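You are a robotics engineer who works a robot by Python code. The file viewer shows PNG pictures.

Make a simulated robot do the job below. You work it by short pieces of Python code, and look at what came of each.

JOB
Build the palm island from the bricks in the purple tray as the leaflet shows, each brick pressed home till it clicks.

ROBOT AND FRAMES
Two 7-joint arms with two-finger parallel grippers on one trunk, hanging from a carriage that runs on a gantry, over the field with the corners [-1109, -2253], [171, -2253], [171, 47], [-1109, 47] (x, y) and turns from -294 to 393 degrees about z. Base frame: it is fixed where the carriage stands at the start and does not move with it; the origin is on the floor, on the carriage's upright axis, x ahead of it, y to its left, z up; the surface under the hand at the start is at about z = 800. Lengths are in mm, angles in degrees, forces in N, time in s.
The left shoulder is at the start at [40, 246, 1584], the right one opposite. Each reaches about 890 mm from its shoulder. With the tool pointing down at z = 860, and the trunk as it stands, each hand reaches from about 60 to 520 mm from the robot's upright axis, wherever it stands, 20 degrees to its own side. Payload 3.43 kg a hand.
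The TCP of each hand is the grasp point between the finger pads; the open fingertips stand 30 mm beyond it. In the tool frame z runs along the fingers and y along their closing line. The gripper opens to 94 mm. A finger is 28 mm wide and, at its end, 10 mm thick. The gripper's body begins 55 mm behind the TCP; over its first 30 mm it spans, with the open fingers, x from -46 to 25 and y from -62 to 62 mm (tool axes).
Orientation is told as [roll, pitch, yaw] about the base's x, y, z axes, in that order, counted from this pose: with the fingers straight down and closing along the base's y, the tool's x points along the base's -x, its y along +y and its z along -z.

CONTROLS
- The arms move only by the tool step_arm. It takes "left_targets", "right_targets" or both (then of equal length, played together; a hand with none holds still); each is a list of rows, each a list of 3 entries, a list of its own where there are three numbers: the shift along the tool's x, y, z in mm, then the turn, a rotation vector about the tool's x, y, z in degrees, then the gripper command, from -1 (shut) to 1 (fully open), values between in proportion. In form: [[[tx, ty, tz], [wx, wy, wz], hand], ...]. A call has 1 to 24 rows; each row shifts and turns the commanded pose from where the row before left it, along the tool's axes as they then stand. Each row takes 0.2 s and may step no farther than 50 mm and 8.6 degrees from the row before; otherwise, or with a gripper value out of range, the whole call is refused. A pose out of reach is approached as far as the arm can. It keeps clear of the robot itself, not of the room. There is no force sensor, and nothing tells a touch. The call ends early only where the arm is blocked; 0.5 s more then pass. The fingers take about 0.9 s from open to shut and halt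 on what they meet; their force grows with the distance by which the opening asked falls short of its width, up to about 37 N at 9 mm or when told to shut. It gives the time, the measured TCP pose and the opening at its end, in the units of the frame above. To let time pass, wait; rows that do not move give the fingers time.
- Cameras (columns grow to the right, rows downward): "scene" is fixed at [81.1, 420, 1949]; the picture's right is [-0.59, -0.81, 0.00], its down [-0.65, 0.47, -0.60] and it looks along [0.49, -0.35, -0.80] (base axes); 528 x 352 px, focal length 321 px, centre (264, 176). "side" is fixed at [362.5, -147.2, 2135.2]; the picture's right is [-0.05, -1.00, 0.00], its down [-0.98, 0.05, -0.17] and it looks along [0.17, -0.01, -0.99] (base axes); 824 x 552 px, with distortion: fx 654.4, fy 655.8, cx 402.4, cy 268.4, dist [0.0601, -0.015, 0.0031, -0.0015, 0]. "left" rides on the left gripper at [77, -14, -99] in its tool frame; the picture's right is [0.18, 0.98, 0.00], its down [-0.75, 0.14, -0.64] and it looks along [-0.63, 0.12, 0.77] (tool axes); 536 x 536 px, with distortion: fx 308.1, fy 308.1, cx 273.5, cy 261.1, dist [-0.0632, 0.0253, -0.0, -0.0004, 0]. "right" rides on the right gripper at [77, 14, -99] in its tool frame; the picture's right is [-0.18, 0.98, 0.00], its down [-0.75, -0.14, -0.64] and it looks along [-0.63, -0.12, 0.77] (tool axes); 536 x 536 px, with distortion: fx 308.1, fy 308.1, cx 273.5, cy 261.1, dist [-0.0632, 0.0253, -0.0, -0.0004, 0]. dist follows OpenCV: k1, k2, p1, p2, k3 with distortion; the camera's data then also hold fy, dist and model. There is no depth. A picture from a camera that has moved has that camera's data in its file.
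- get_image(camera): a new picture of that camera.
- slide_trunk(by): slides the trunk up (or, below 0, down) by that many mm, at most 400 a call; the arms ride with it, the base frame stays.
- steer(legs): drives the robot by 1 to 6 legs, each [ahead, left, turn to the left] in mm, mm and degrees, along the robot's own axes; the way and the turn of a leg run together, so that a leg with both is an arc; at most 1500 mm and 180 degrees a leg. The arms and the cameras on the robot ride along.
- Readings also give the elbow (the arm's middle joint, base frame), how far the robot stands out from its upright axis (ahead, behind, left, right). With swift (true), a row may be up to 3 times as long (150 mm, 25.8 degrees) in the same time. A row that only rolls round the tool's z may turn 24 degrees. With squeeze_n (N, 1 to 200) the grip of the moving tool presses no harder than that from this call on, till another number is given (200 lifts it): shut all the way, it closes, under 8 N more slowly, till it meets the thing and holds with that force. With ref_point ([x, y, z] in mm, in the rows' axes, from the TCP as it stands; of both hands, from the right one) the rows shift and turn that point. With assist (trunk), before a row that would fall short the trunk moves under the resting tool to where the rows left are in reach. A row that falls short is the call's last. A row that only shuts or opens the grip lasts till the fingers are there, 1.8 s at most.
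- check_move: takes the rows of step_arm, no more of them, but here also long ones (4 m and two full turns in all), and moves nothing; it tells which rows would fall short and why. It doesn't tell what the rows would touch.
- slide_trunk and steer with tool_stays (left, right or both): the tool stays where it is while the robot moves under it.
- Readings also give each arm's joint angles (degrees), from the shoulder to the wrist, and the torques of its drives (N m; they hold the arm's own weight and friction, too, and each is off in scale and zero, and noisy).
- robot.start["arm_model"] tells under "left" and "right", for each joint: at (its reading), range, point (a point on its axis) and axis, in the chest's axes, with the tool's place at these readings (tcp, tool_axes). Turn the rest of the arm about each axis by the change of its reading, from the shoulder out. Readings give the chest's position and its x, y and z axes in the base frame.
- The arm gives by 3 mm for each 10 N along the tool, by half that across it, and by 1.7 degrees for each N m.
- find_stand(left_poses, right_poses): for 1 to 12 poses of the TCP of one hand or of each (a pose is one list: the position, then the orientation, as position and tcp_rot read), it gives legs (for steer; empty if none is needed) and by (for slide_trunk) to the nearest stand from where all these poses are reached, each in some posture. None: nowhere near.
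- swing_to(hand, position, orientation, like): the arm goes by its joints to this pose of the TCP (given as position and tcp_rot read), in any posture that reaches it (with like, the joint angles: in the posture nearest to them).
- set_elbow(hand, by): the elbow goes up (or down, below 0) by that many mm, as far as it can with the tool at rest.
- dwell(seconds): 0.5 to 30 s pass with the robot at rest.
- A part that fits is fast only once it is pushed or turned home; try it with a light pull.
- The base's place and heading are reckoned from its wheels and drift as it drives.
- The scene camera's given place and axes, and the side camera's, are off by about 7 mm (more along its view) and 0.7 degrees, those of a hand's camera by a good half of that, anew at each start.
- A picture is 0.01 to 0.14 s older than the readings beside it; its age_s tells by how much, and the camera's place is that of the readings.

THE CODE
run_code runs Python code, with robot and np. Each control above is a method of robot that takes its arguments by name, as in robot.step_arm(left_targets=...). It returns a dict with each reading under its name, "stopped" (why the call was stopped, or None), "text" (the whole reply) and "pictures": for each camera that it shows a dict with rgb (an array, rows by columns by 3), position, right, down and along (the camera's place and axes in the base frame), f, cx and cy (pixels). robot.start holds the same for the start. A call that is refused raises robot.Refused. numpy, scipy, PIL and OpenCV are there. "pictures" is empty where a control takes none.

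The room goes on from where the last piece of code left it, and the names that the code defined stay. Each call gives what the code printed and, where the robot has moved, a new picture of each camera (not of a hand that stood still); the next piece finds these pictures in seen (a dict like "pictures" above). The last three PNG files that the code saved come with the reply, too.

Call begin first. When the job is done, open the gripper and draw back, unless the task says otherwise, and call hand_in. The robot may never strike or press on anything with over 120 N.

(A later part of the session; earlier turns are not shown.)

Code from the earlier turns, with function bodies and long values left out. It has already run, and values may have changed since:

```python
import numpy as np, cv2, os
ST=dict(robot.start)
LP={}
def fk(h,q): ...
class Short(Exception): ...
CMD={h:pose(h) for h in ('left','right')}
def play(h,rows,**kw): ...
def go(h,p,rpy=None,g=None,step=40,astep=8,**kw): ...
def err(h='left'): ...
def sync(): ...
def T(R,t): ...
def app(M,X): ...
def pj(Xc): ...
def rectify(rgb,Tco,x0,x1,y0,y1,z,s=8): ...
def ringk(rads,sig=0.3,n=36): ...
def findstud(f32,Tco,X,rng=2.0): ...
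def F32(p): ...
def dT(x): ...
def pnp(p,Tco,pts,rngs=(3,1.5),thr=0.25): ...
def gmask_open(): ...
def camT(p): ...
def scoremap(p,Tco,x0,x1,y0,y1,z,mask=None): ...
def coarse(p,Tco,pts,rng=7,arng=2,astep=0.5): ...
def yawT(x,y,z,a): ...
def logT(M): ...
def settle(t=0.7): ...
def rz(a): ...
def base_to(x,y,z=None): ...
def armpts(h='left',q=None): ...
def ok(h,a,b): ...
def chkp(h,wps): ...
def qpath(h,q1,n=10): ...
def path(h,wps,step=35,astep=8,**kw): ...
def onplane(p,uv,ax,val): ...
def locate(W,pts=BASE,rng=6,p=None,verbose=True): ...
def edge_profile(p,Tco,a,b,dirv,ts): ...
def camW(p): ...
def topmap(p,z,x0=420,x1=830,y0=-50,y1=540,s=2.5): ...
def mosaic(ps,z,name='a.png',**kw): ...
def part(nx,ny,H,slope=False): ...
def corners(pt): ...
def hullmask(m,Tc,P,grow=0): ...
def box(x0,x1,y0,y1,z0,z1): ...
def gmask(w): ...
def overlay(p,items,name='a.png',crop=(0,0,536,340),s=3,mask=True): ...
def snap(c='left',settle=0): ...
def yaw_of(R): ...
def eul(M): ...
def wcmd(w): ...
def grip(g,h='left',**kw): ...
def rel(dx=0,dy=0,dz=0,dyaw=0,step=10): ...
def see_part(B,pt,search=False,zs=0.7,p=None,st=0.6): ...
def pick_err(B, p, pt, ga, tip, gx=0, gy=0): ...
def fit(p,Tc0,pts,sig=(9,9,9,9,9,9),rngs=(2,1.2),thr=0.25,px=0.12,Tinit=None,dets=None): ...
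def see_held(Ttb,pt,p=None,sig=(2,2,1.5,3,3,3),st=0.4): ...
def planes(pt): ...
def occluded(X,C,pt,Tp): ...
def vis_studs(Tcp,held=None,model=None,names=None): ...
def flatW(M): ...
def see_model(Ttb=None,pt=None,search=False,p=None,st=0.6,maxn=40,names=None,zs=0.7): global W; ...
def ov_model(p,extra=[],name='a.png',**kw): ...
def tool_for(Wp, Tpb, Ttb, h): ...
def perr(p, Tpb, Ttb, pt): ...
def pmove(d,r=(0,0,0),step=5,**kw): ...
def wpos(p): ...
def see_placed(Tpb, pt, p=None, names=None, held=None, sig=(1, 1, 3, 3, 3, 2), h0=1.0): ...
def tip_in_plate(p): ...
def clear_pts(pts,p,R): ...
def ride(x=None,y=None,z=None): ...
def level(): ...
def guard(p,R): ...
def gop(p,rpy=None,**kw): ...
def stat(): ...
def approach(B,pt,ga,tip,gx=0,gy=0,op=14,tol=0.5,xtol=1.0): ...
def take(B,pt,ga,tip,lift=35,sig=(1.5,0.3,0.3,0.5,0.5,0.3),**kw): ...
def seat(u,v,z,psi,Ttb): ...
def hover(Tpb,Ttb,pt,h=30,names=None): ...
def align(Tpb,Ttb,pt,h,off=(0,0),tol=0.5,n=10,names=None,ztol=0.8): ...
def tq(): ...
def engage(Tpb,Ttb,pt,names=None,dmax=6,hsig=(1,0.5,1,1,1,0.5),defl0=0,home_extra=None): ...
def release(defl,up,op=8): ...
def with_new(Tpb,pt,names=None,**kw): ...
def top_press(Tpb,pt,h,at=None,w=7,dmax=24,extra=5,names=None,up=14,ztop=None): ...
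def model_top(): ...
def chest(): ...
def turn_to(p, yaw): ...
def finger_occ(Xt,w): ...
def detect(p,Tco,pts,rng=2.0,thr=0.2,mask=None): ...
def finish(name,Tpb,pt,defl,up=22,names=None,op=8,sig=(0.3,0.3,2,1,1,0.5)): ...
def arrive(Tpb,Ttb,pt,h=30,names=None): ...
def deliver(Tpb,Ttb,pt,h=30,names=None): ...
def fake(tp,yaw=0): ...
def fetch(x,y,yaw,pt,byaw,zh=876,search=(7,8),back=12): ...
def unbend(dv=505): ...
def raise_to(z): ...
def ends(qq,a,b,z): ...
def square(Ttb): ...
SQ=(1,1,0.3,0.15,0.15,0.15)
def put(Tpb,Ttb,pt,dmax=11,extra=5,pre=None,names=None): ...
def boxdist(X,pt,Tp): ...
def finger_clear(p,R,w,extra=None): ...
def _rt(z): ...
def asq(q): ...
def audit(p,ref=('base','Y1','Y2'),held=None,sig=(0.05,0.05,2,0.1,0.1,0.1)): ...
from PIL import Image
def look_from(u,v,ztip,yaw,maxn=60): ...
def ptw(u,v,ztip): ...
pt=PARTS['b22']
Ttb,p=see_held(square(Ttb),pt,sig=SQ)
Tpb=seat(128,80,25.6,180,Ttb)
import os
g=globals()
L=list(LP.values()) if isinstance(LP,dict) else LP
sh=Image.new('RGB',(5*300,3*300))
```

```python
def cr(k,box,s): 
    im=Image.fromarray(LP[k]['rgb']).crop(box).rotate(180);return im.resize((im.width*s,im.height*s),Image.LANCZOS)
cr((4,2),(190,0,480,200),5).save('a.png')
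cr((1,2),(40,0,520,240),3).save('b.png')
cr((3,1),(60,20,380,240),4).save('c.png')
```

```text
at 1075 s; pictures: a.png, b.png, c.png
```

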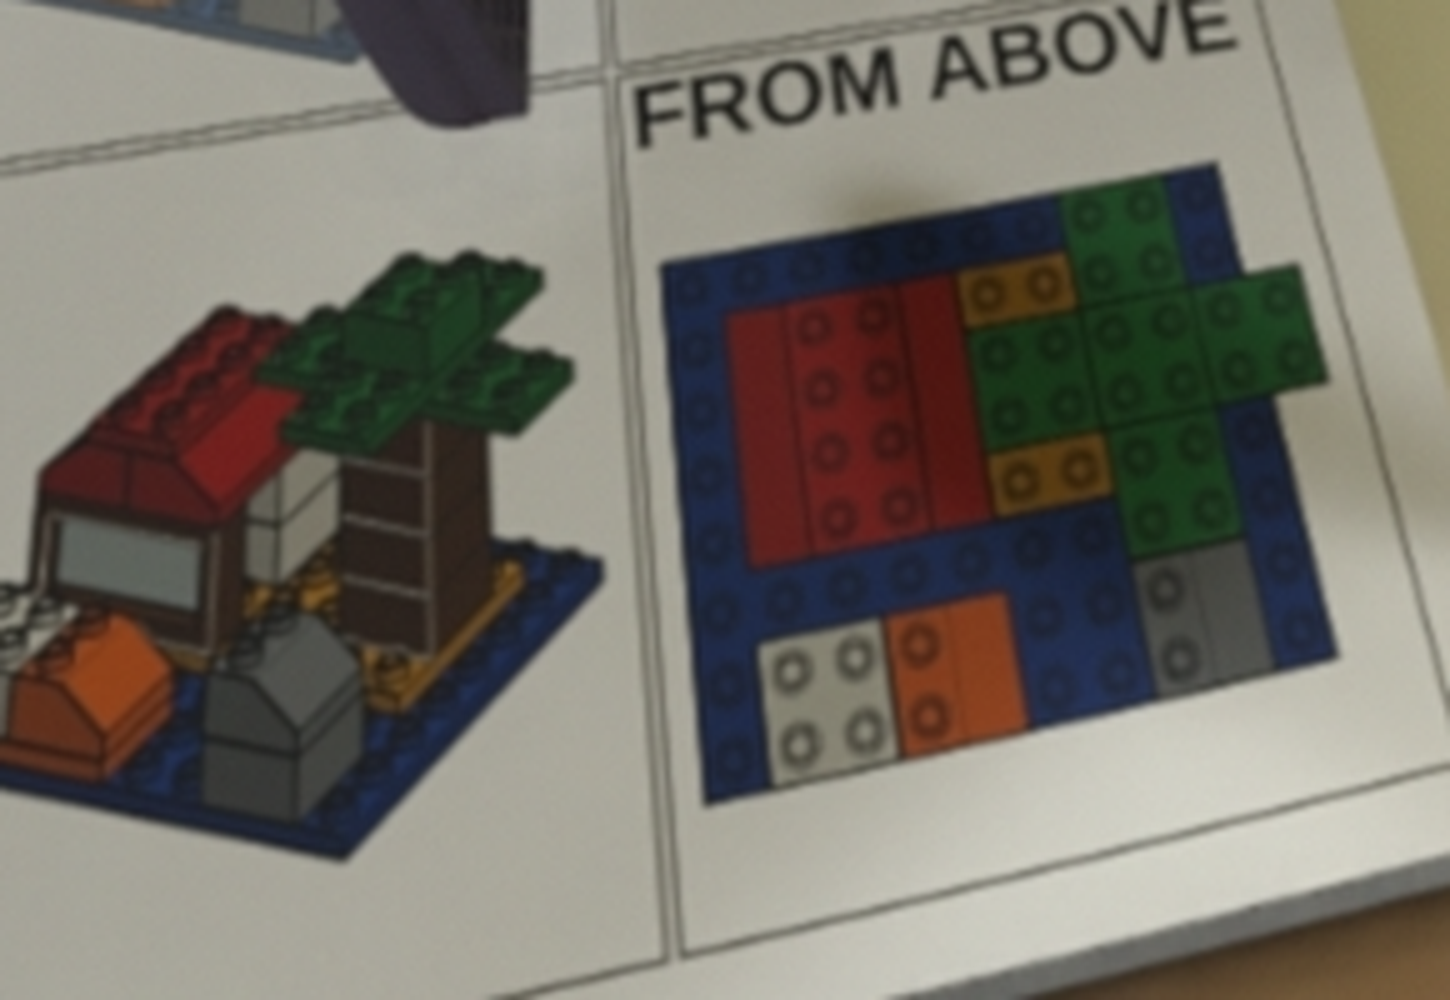

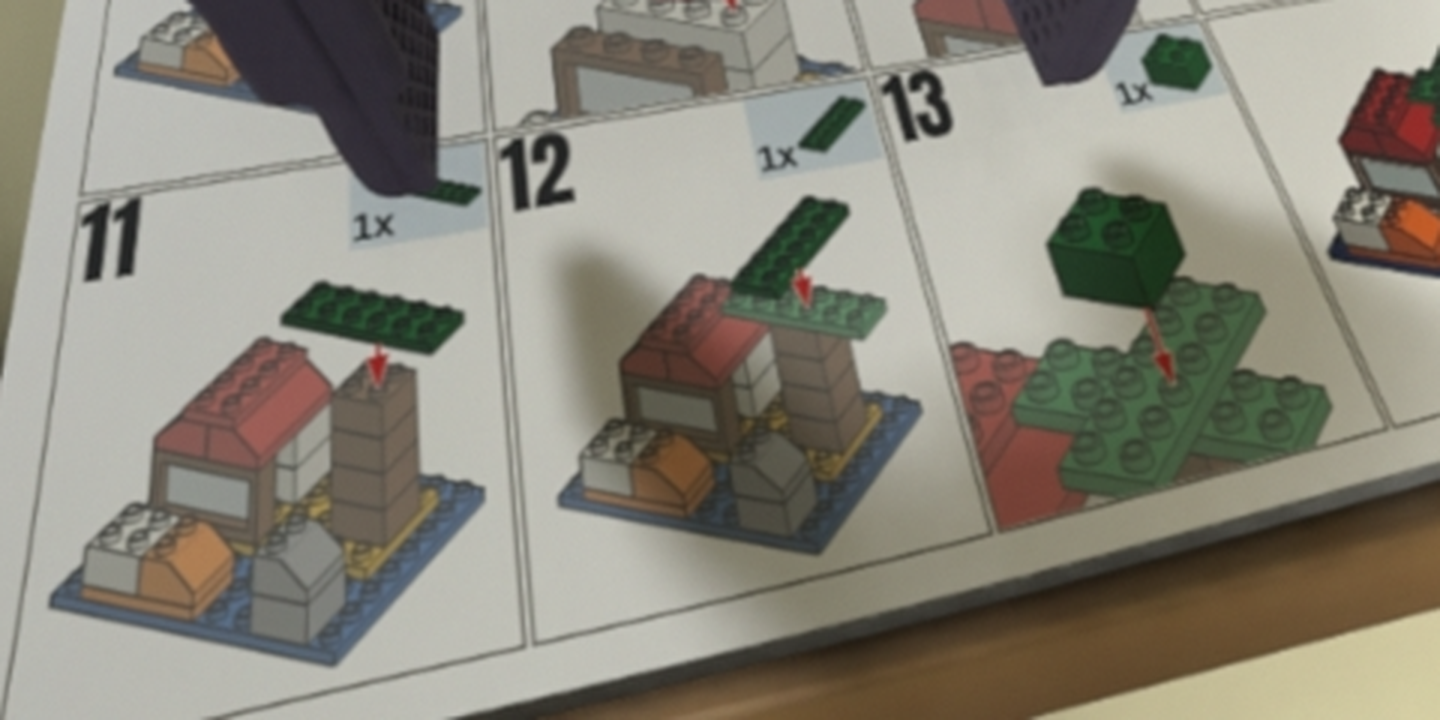

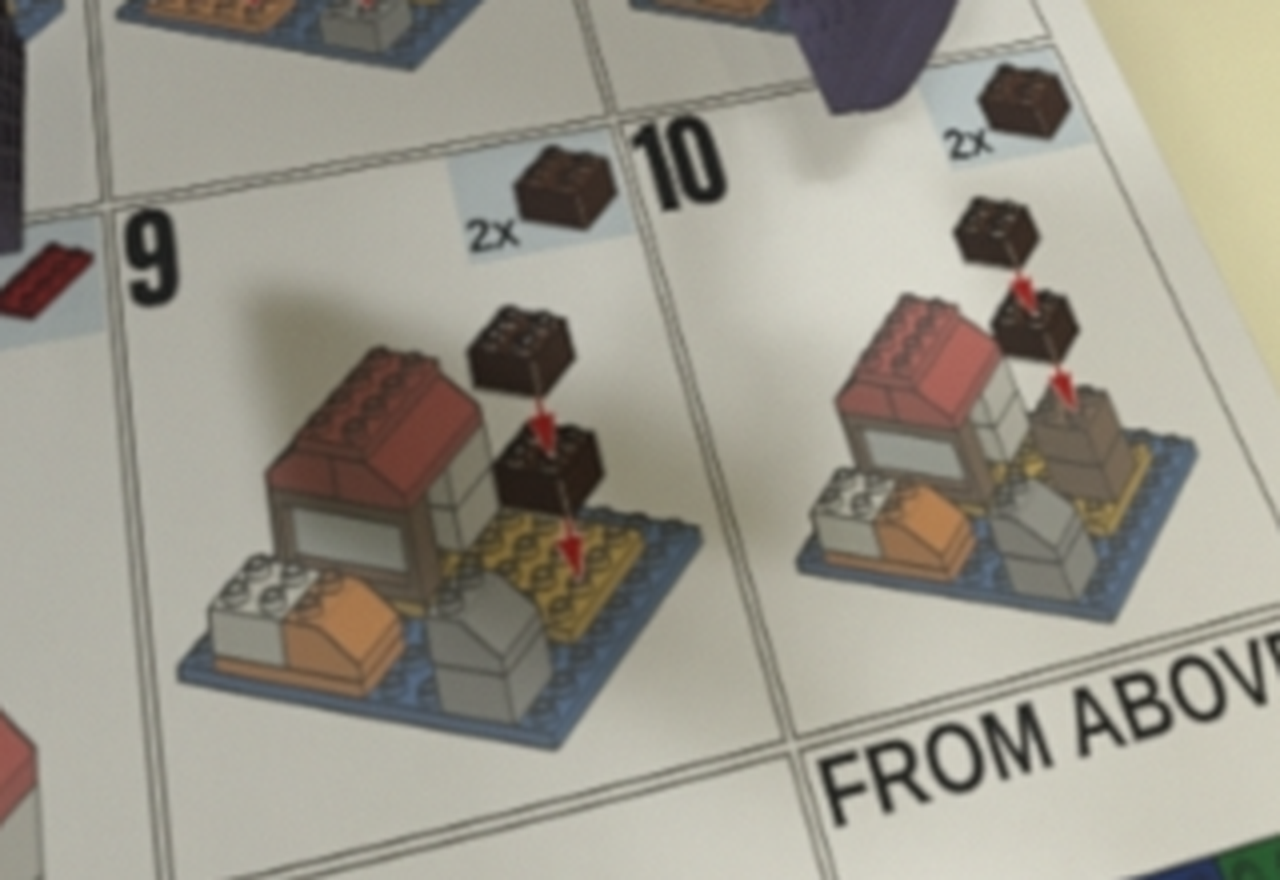

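```python
p,E,defl=put(Tpb,Ttb,pt,dmax=9,extra=4)
Image.fromarray(p['rgb'][80:320,150:460]).resize((1240,960),Image.LANCZOS).save('a.png')
if E[2]<0.8:
    E=finish('br1',Tpb,pt,defl,up=38)
```

```text
al [-0.46 -2.05 20.51  0.11  0.04 -0.88] 16 16
 al [-0.87  0.03  5.94  0.22 -0.05  0.06] 15 15
 al [ 0.13  0.28  5.9   0.15 -0.05  0.1 ] 15 15
 en [-0.5   0.04  2.8   0.37  0.05  0.01] hand h 3.14 defl -0.2 tq -0.7 16 4
 en [-0.52  0.02  2.58  0.28  0.02  0.05] hand h 2.92 defl 2.1 tq -1.8 15 4
 en [-0.48 -0.02  0.88  0.3  -0.04 -0.  ] hand h 1.10 defl 2.8 tq -3.3 15 4
 en [-0.47 -0.03 -0.34  0.45 -0.05 -0.01] hand h -0.13 defl 4.1 tq -4.2 15 4
 en [-0.49 -0.04 -0.37  0.37 -0.02 -0.01] hand h -0.15 defl 6.5 tq -5.9 15 4
 en [-0.48 -0.05 -0.39  0.44 -0.06 -0.04] hand h -0.15 defl 8.4 tq -6.8 15 4
placed [ 0.13  0.23  0.53  0.64 -0.32  0.05] 4 4 sd [0.12 0.46 0.48] ref 28
at 1093 s; pictures: scene, left, side, a.png, b.png
```

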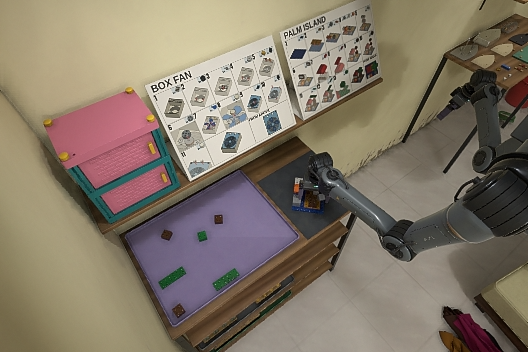

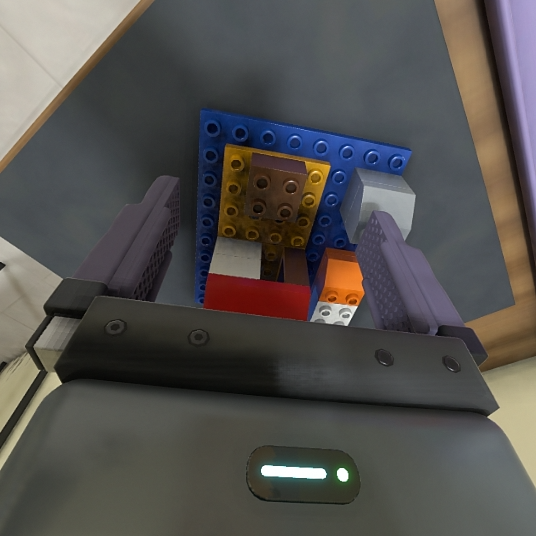

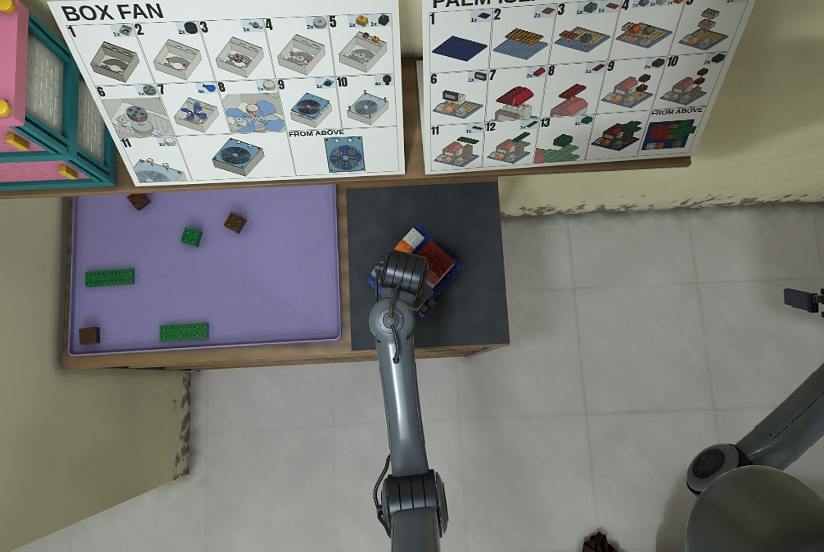

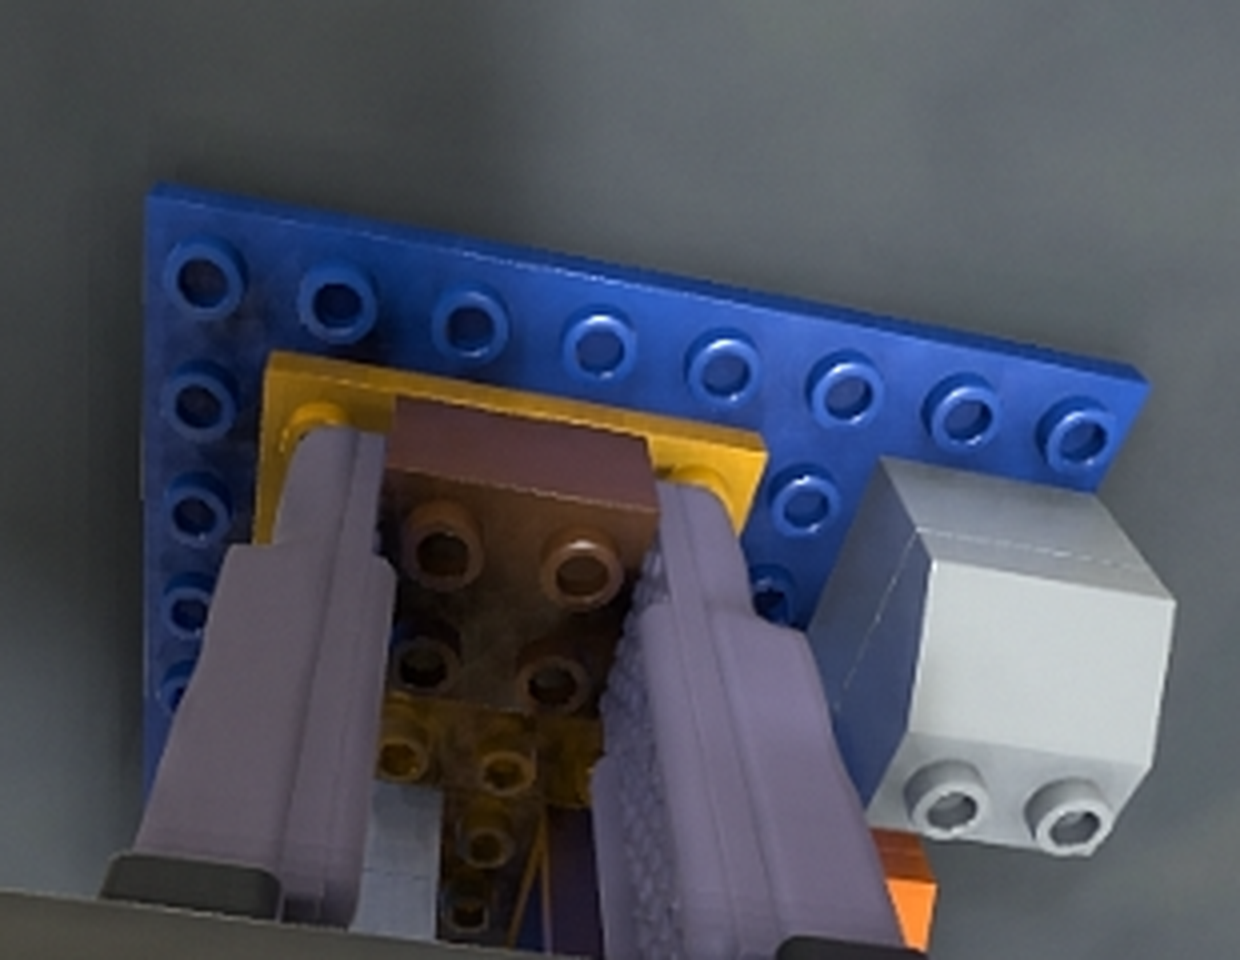

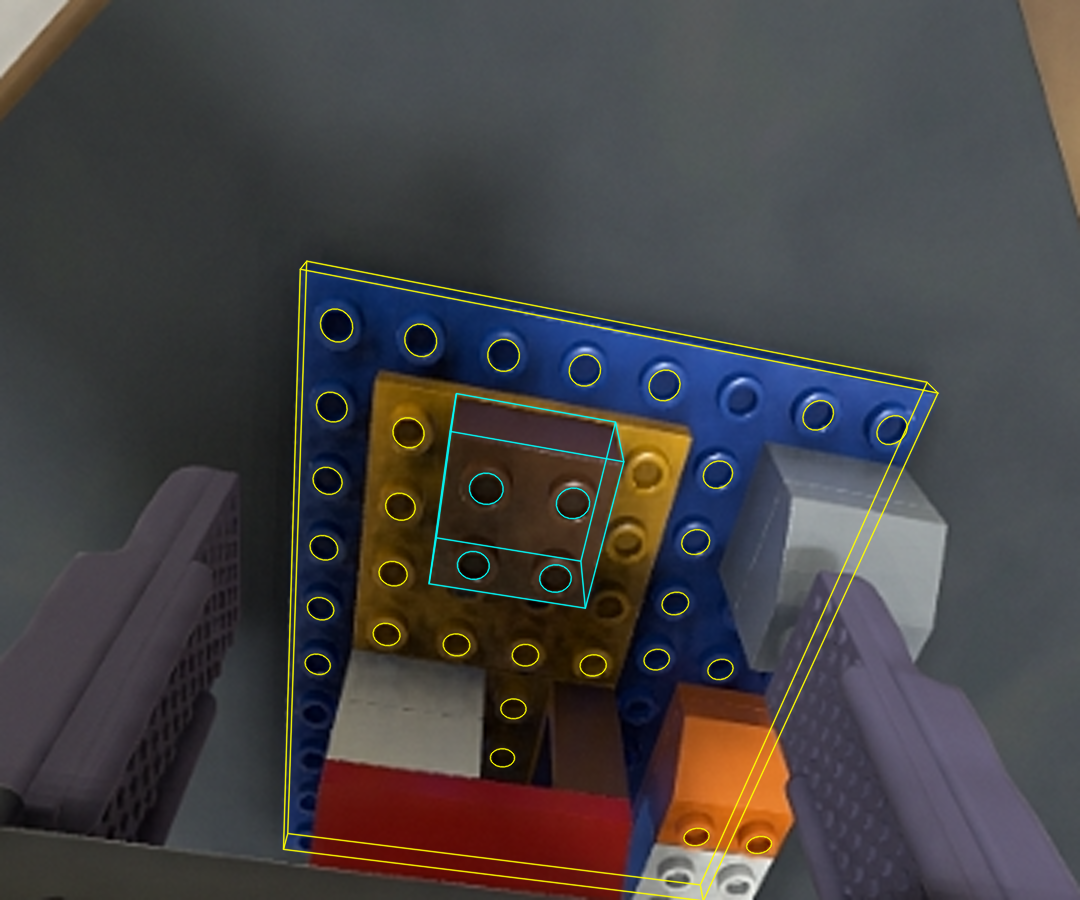

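```python
B=fetch(698,196,-32,pt,-32,zh=876,search=(8,12))
```

```text
tcp [688.3 205.7 877.9] [-0.1, -0.2, -31.8] w 94.3 q [18.2, -0.5, 3.2, 76.9, -15.3, -95.0, -21.1] chest [159.5, -52.0, 1378.5] clear [ 16. 274.] t 1103.9
[698.51 195.55 828.25] [ -0.    -0.04 -30.29] 4 4 0.09
at 1105 s; pictures: scene, right, left, side, a.png
```

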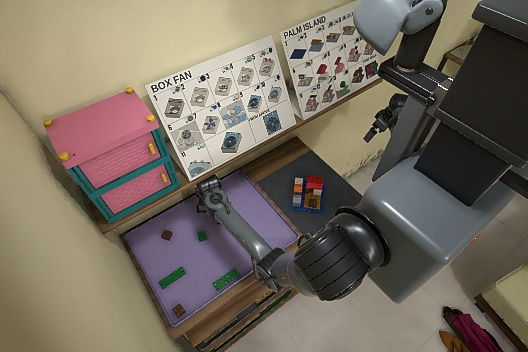

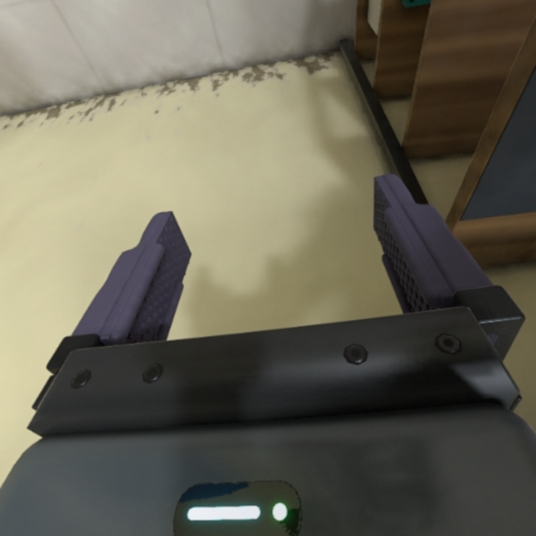

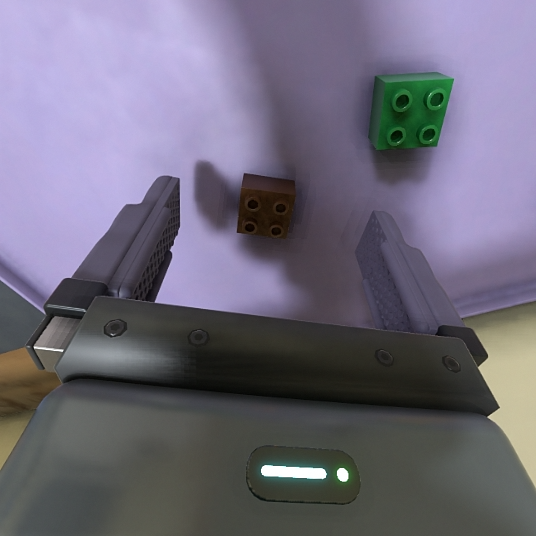

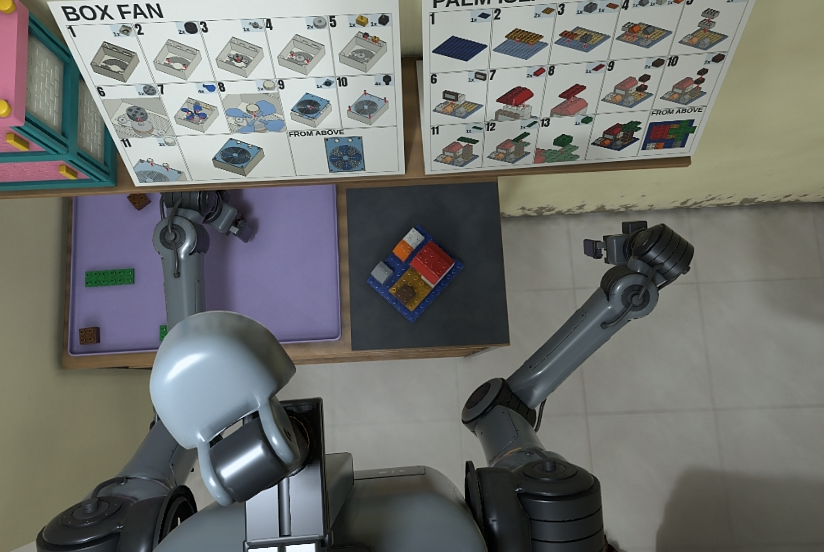

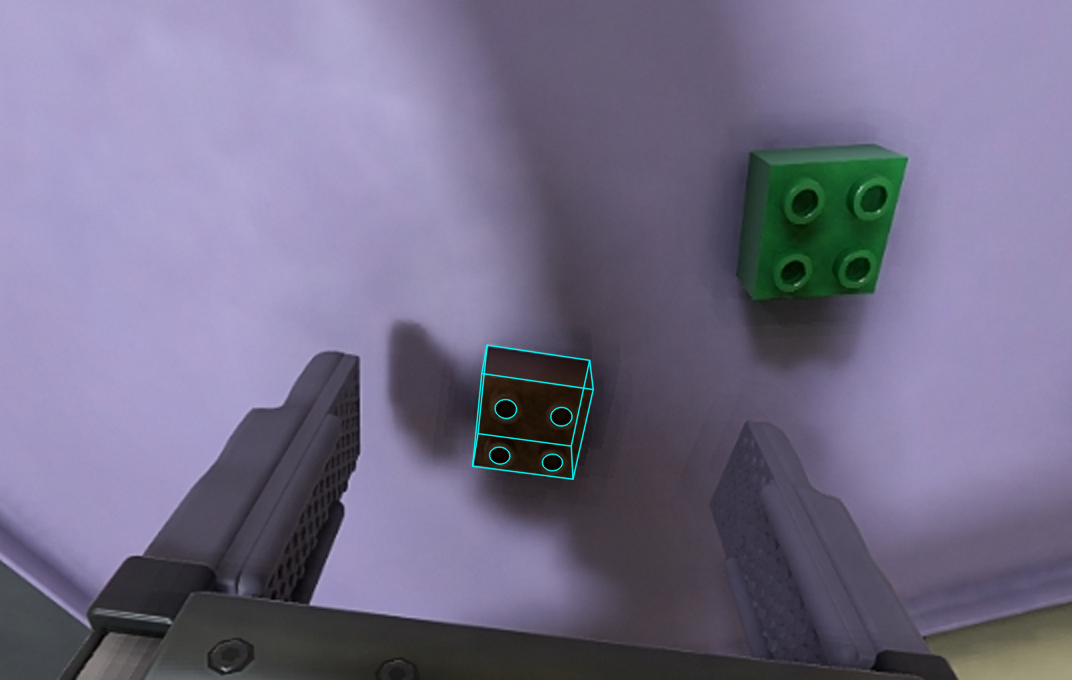

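```python
Ttb=take(B,pt,0,5,lift=28,tol=0.8,op=12,sig=(1.5,0.3,0.3,0.2,0.2,0.2))
Ttb,p=see_held(square(Ttb),pt,sig=SQ)
assert 29<ST['left_gripper_width']<32.5
Tpb=seat(128,80,44.8,180,Ttb)
p=deliver(Tpb,Ttb,pt,h=20)
stat()
```

```text
tip 29.2 d [ 10.05 -10.1  -13.81] 1.41 4 4 0.06 z 804.89
 tip 8.0 d [  0.63   1.06 -21.79] 0.48 4 4 0.05 z 804.51
 tip 5 d [ 0.86 -0.31 -3.3 ] -0.03 4 4 0.05 z 803.8
 tip 5 d [-0.16  0.57 -0.22] -0.09 4 4 0.06 z 804.68
before [ 0.38  0.41 12.02]
held: pos [ 0.34 -0.   11.95] rot [ 0.07  0.15 -0.06] w 30.2 4 4 0.12 sd [0.16 0.04 0.23 0.18 0.18 0.13]
held: pos [ 0.3   0.01 11.99] rot [ 0.09  0.12 -0.06] w 30.2 4 4 0.12 sd [0.16 0.04 0.23 0.18 0.18 0.13]
held: pos [ 0.27  0.01 12.02] rot [ 0.05 -0.   -0.03] w 30.2 4 4 0.12 sd [0.16 0.04 0.23 0.14 0.14 0.11]
tcp [ 529.6 -149.   888.9] [0.0, 0.2, -44.9] w 30.2 q [10.8, -0.3, 0.7, 80.6, -19.3, -91.7, -28.0] chest [46.1, -386.9, 1428.2] clear [ 85. 621.] t 1130.1
model 14 14 0.13 [ 574.96 -172.52  812.49] [  0.04  -0.16 135.18]
E [ 1.34 -0.77 19.54 -0.09 -0.04 -0.11]
tcp [ 529.6 -148.9  889. ] [0.0, 0.2, -44.9] w 30.2 q [10.8, -0.3, 0.7, 80.7, -19.3, -91.7, -28.0] chest [46.1, -386.8, 1428.2] clear [ 84. 621.] t 1130.7
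at 1131 s; pictures: scene, right, left, side, a.png
```

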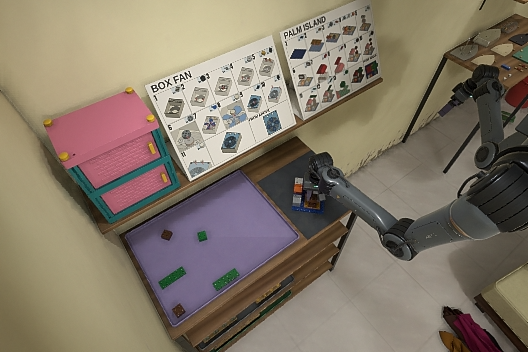

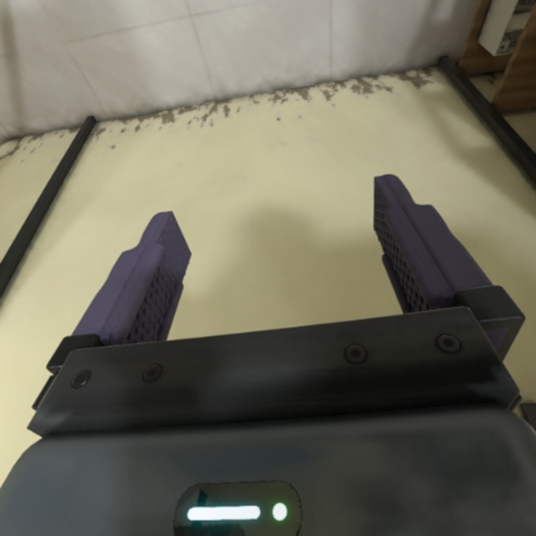

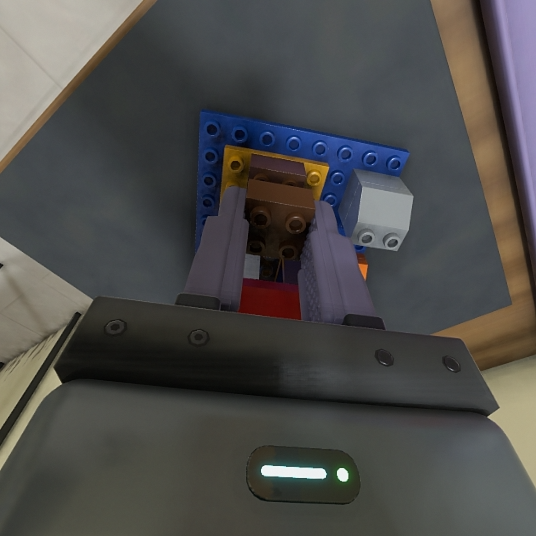

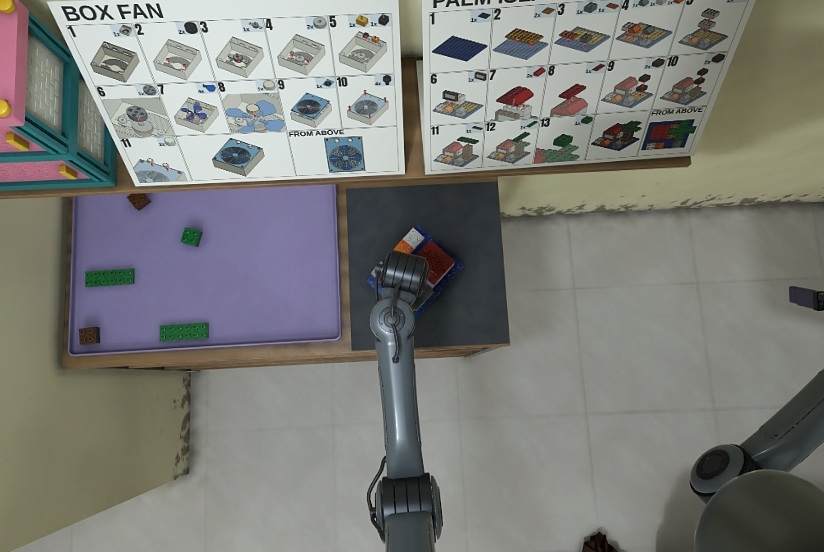

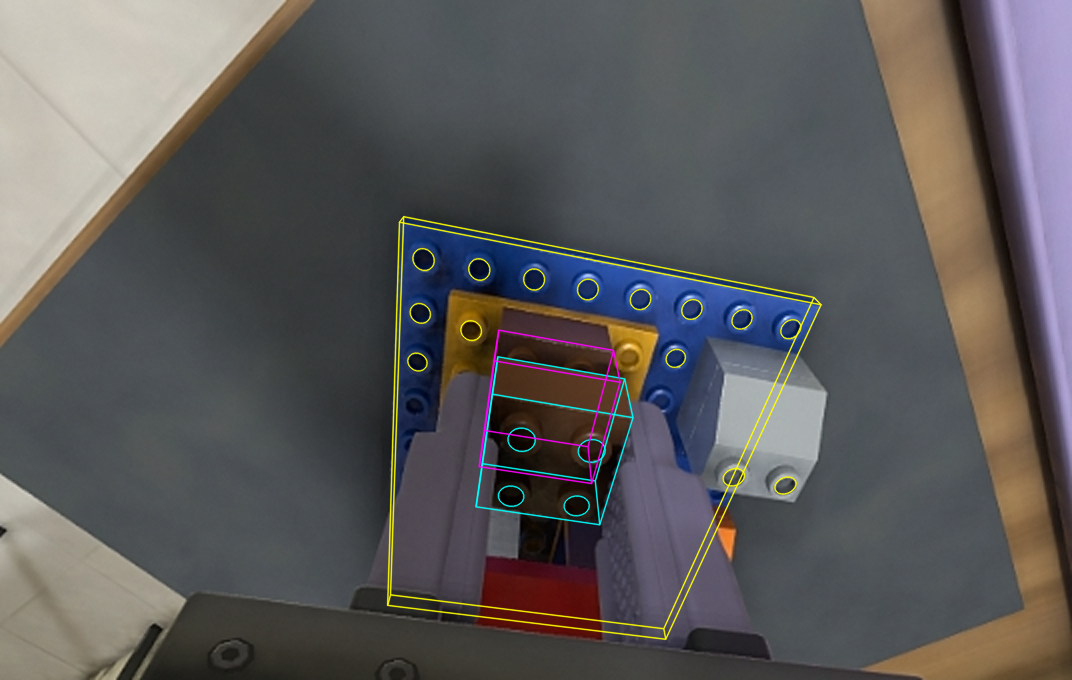

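```python
p,E,defl=put(Tpb,Ttb,pt,dmax=9,extra=4)
Image.fromarray(p['rgb'][80:320,150:460]).resize((1240,960),Image.LANCZOS).save('a.png')
if E[2]<0.8:
    E=finish('br2',Tpb,pt,defl,up=28)
```

```text
al [ 1.21 -0.73 19.58 -0.09 -0.05 -0.09] 14 14
 al [-0.25 -0.04  3.98 -0.   -0.18 -0.15] 15 15
 al [-0.25  0.03  4.95 -0.03 -0.16 -0.12] 15 15
 en [-0.34 -0.05  4.93 -0.14  0.05  0.  ] hand h 4.96 defl 1.7 tq 0.2 15 4
 en [-0.48 -0.17  3.74 -0.15 -0.02 -0.05] hand h 3.76 defl 1.7 tq 0.2 14 4
 en [-0.48 -0.23  3.09  0.01 -0.07 -0.11] hand h 3.10 defl 3.5 tq -1.4 15 4
 en [-0.45 -0.2   2.7  -0.01 -0.18 -0.12] hand h 2.71 defl 5.6 tq -2.8 13 4
 en [-0.42 -0.16  0.71  0.01 -0.03 -0.13] hand h 0.69 defl 6.1 tq -3.1 14 4
 en [-0.46 -0.19  0.01 -0.05 -0.   -0.06] hand h 0.02 defl 7.9 tq -4.5 14 4
 en [-0.44 -0.2   0.03 -0.04  0.02 -0.07] hand h 0.03 defl 9.3 tq -5.4 14 4
placed [ 0.16 -0.02  0.71 -0.01 -0.42 -0.  ] 4 4 sd [0.11 0.46 0.44] ref 27
at 1148 s; pictures: scene, left, side, a.png, b.png
```

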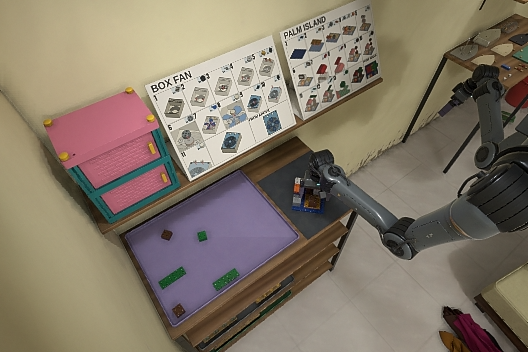

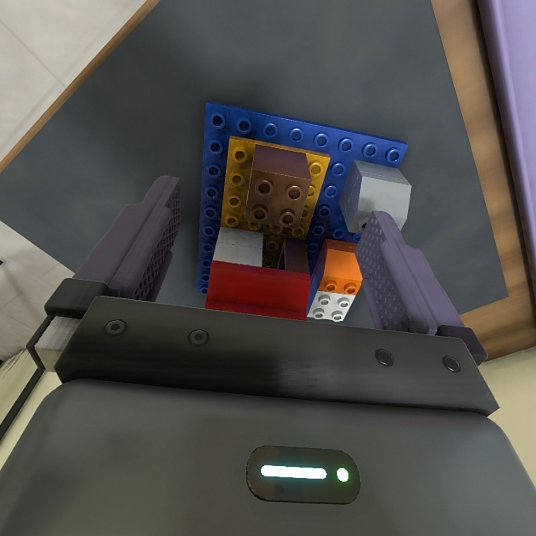

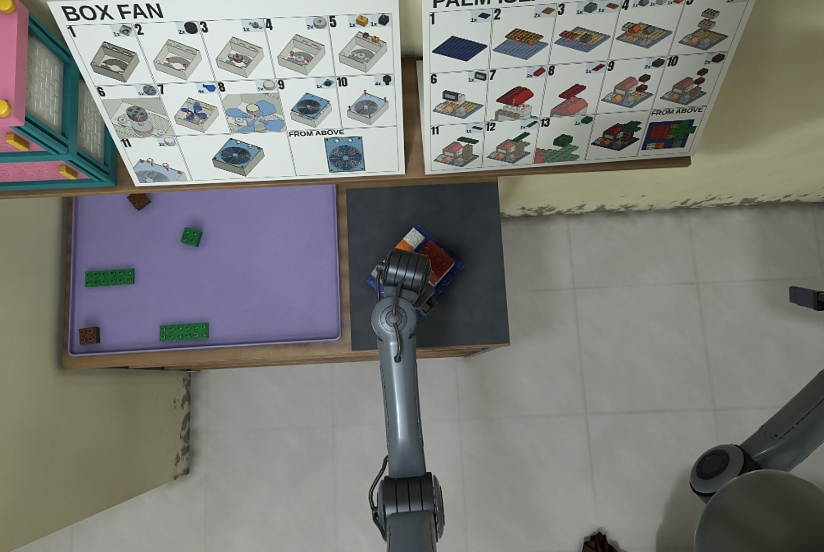

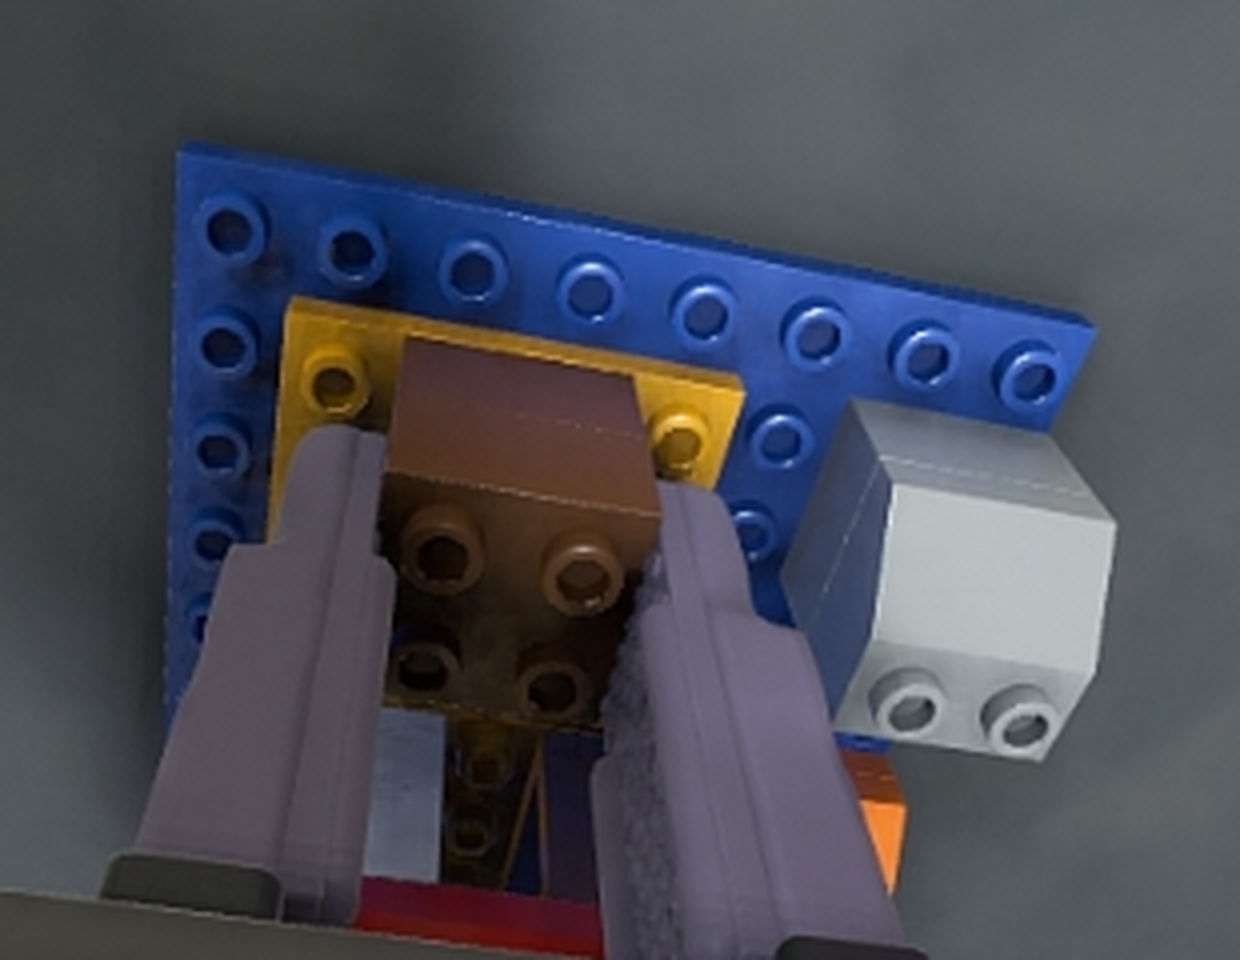

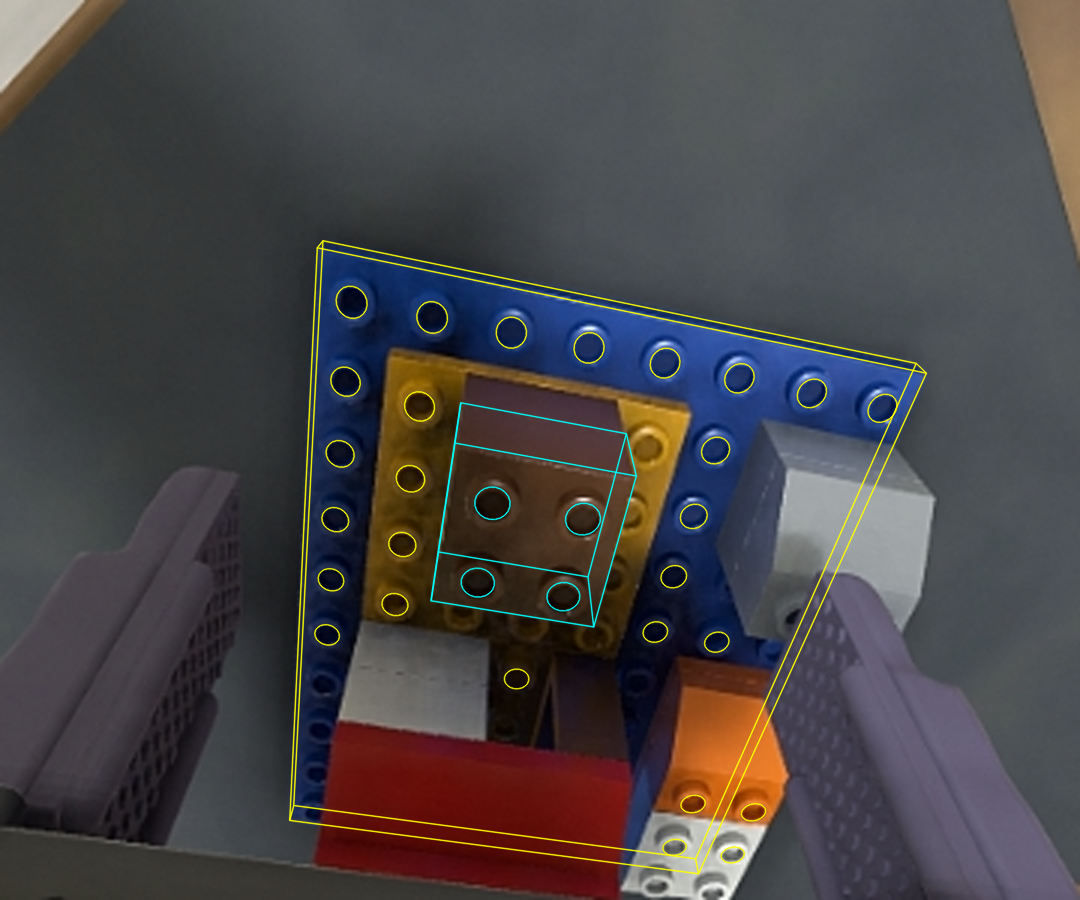

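```python
B=fetch(753,389,36,pt,36,zh=874,search=(9,12))
```

```text
tcp [744.  381.7 876.3] [-0.1, -0.1, 35.9] w 93.5 q [29.9, 4.2, 5.1, 65.6, 11.1, -95.8, 16.4] chest [161.1, 32.7, 1338.1] clear [18. 87.] t 1163.8
[758.4  392.83 827.29] [-0.    0.02 36.77] 4 4 0.07
at 1164 s; pictures: scene, right, left, side, a.png
```

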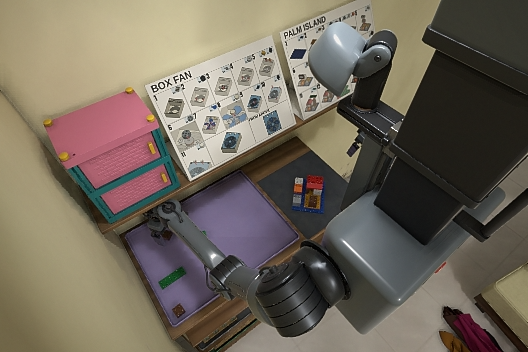

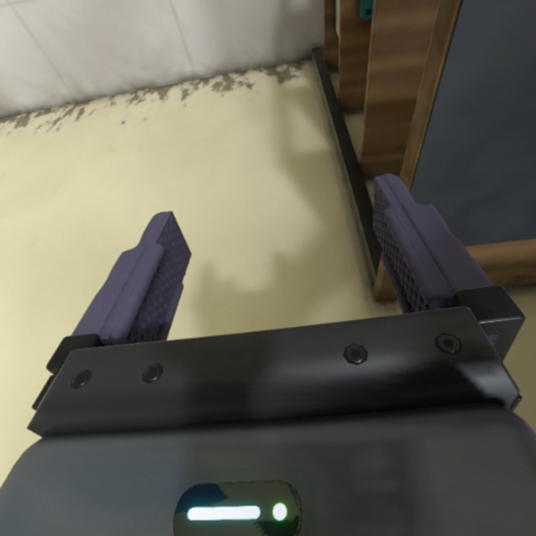

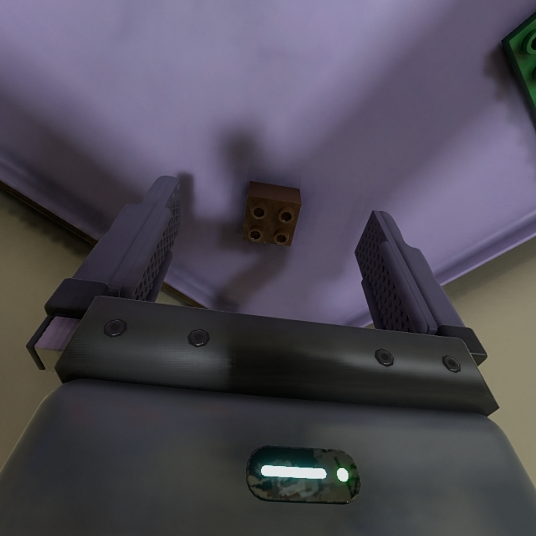

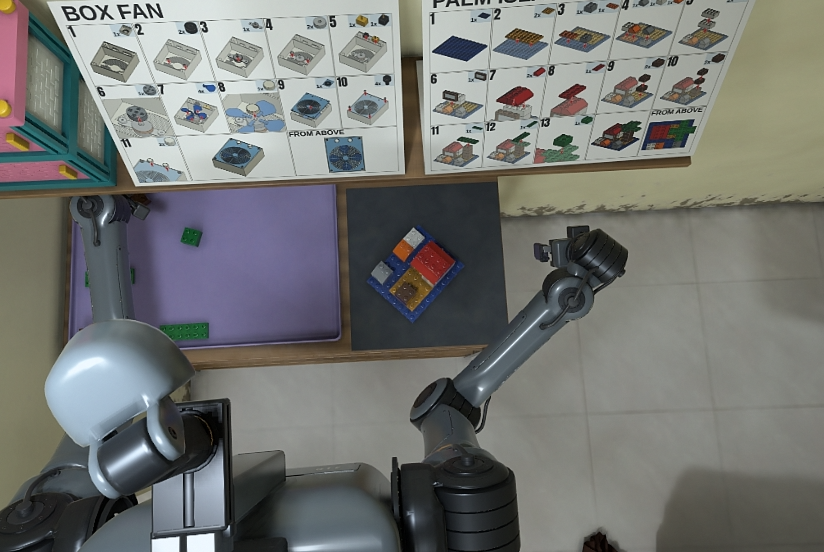

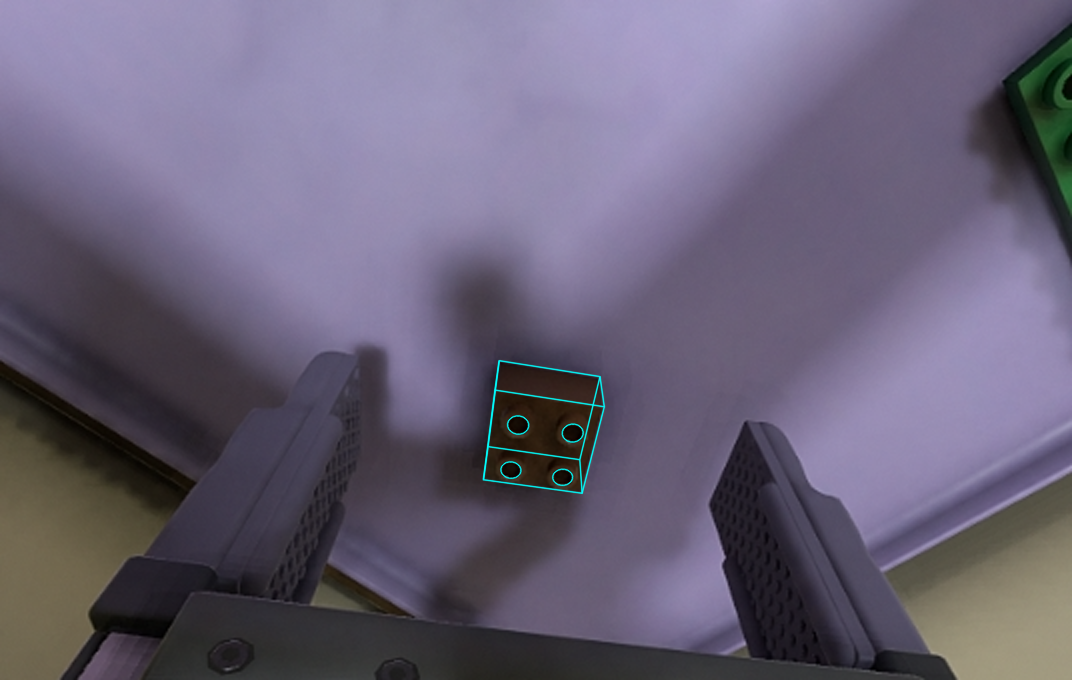

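```python
Ttb=take(B,pt,0,5,lift=32,tol=0.8,op=12,sig=(1.5,0.3,0.3,0.2,0.2,0.2))
Ttb,p=see_held(square(Ttb),pt,sig=SQ)
assert 29<ST['left_gripper_width']<32.5
stat()
ride(x=chest()[0]-(CMD['left'][0][0]-560));stat()
raise_to(920);stat()
Tpb=seat(128,80,64.0,180,Ttb)
p=deliver(Tpb,Ttb,pt,h=20)
```

```text
tip 29.2 d [ 14.21  11.16 -13.19] 0.61 4 4 0.03 z 804.01
 tip 8.0 d [  0.24  -0.67 -19.79] 0.07 4 4 0.09 z 804.61
 tip 5 d [-0.48 -0.5  -2.87] 0.22 4 4 0.05 z 803.43
 tip 5 d [ 0.89 -0.31  0.28] -0.33 4 4 0.05 z 804.98
before [-0.58 -0.85 11.53]
held: pos [-0.38  0.05 11.53] rot [0.22 0.11 0.2 ] w 30.7 4 4 0.07 sd [0.16 0.04 0.22 0.18 0.18 0.13]
held: pos [-0.36  0.02 11.46] rot [0.16 0.18 0.26] w 30.7 4 4 0.07 sd [0.16 0.04 0.22 0.18 0.18 0.13]
held: pos [-0.38  0.03 11.49] rot [0.   0.02 0.15] w 30.7 4 4 0.1 sd [0.16 0.04 0.22 0.14 0.14 0.11]
tcp [756.1 394.  869. ] [-0.1, -0.2, 36.9] w 30.7 q [33.0, 4.7, 6.2, 59.9, 10.9, -93.0, 16.4] chest [161.3, 32.7, 1338.1] clear [19. 75.] t 1176.1
tcp [561.9 394.8 870.2] [-0.1, -0.2, 36.9] w 30.7 q [33.0, 4.8, 6.2, 59.8, 10.9, -92.9, 16.3] chest [-32.2, 32.3, 1337.1] clear [53. 74.] t 1178.5
tcp [564.  394.1 919.6] [-0.1, -0.2, 36.9] w 30.7 q [34.0, 4.4, 7.4, 52.6, 9.8, -86.6, 16.6] chest [-32.3, 31.9, 1423.3] clear [53. 75.] t 1183.1
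tcp [ 530.6 -147.4  908.2] [0.0, -0.2, -45.0] w 30.7 q [11.1, -0.8, 4.2, 82.0, -24.3, -93.2, -26.3] chest [46.0, -397.7, 1435.5] clear [ 83. 619.] t 1192.5
model 16 17 0.08 [ 574.99 -170.88  812.97] [  0.03  -0.17 135.27]
E [ 0.1  -1.37 19.6  -0.03  0.34 -0.12]
at 1193 s; pictures: scene, right, left, side, a.png
```

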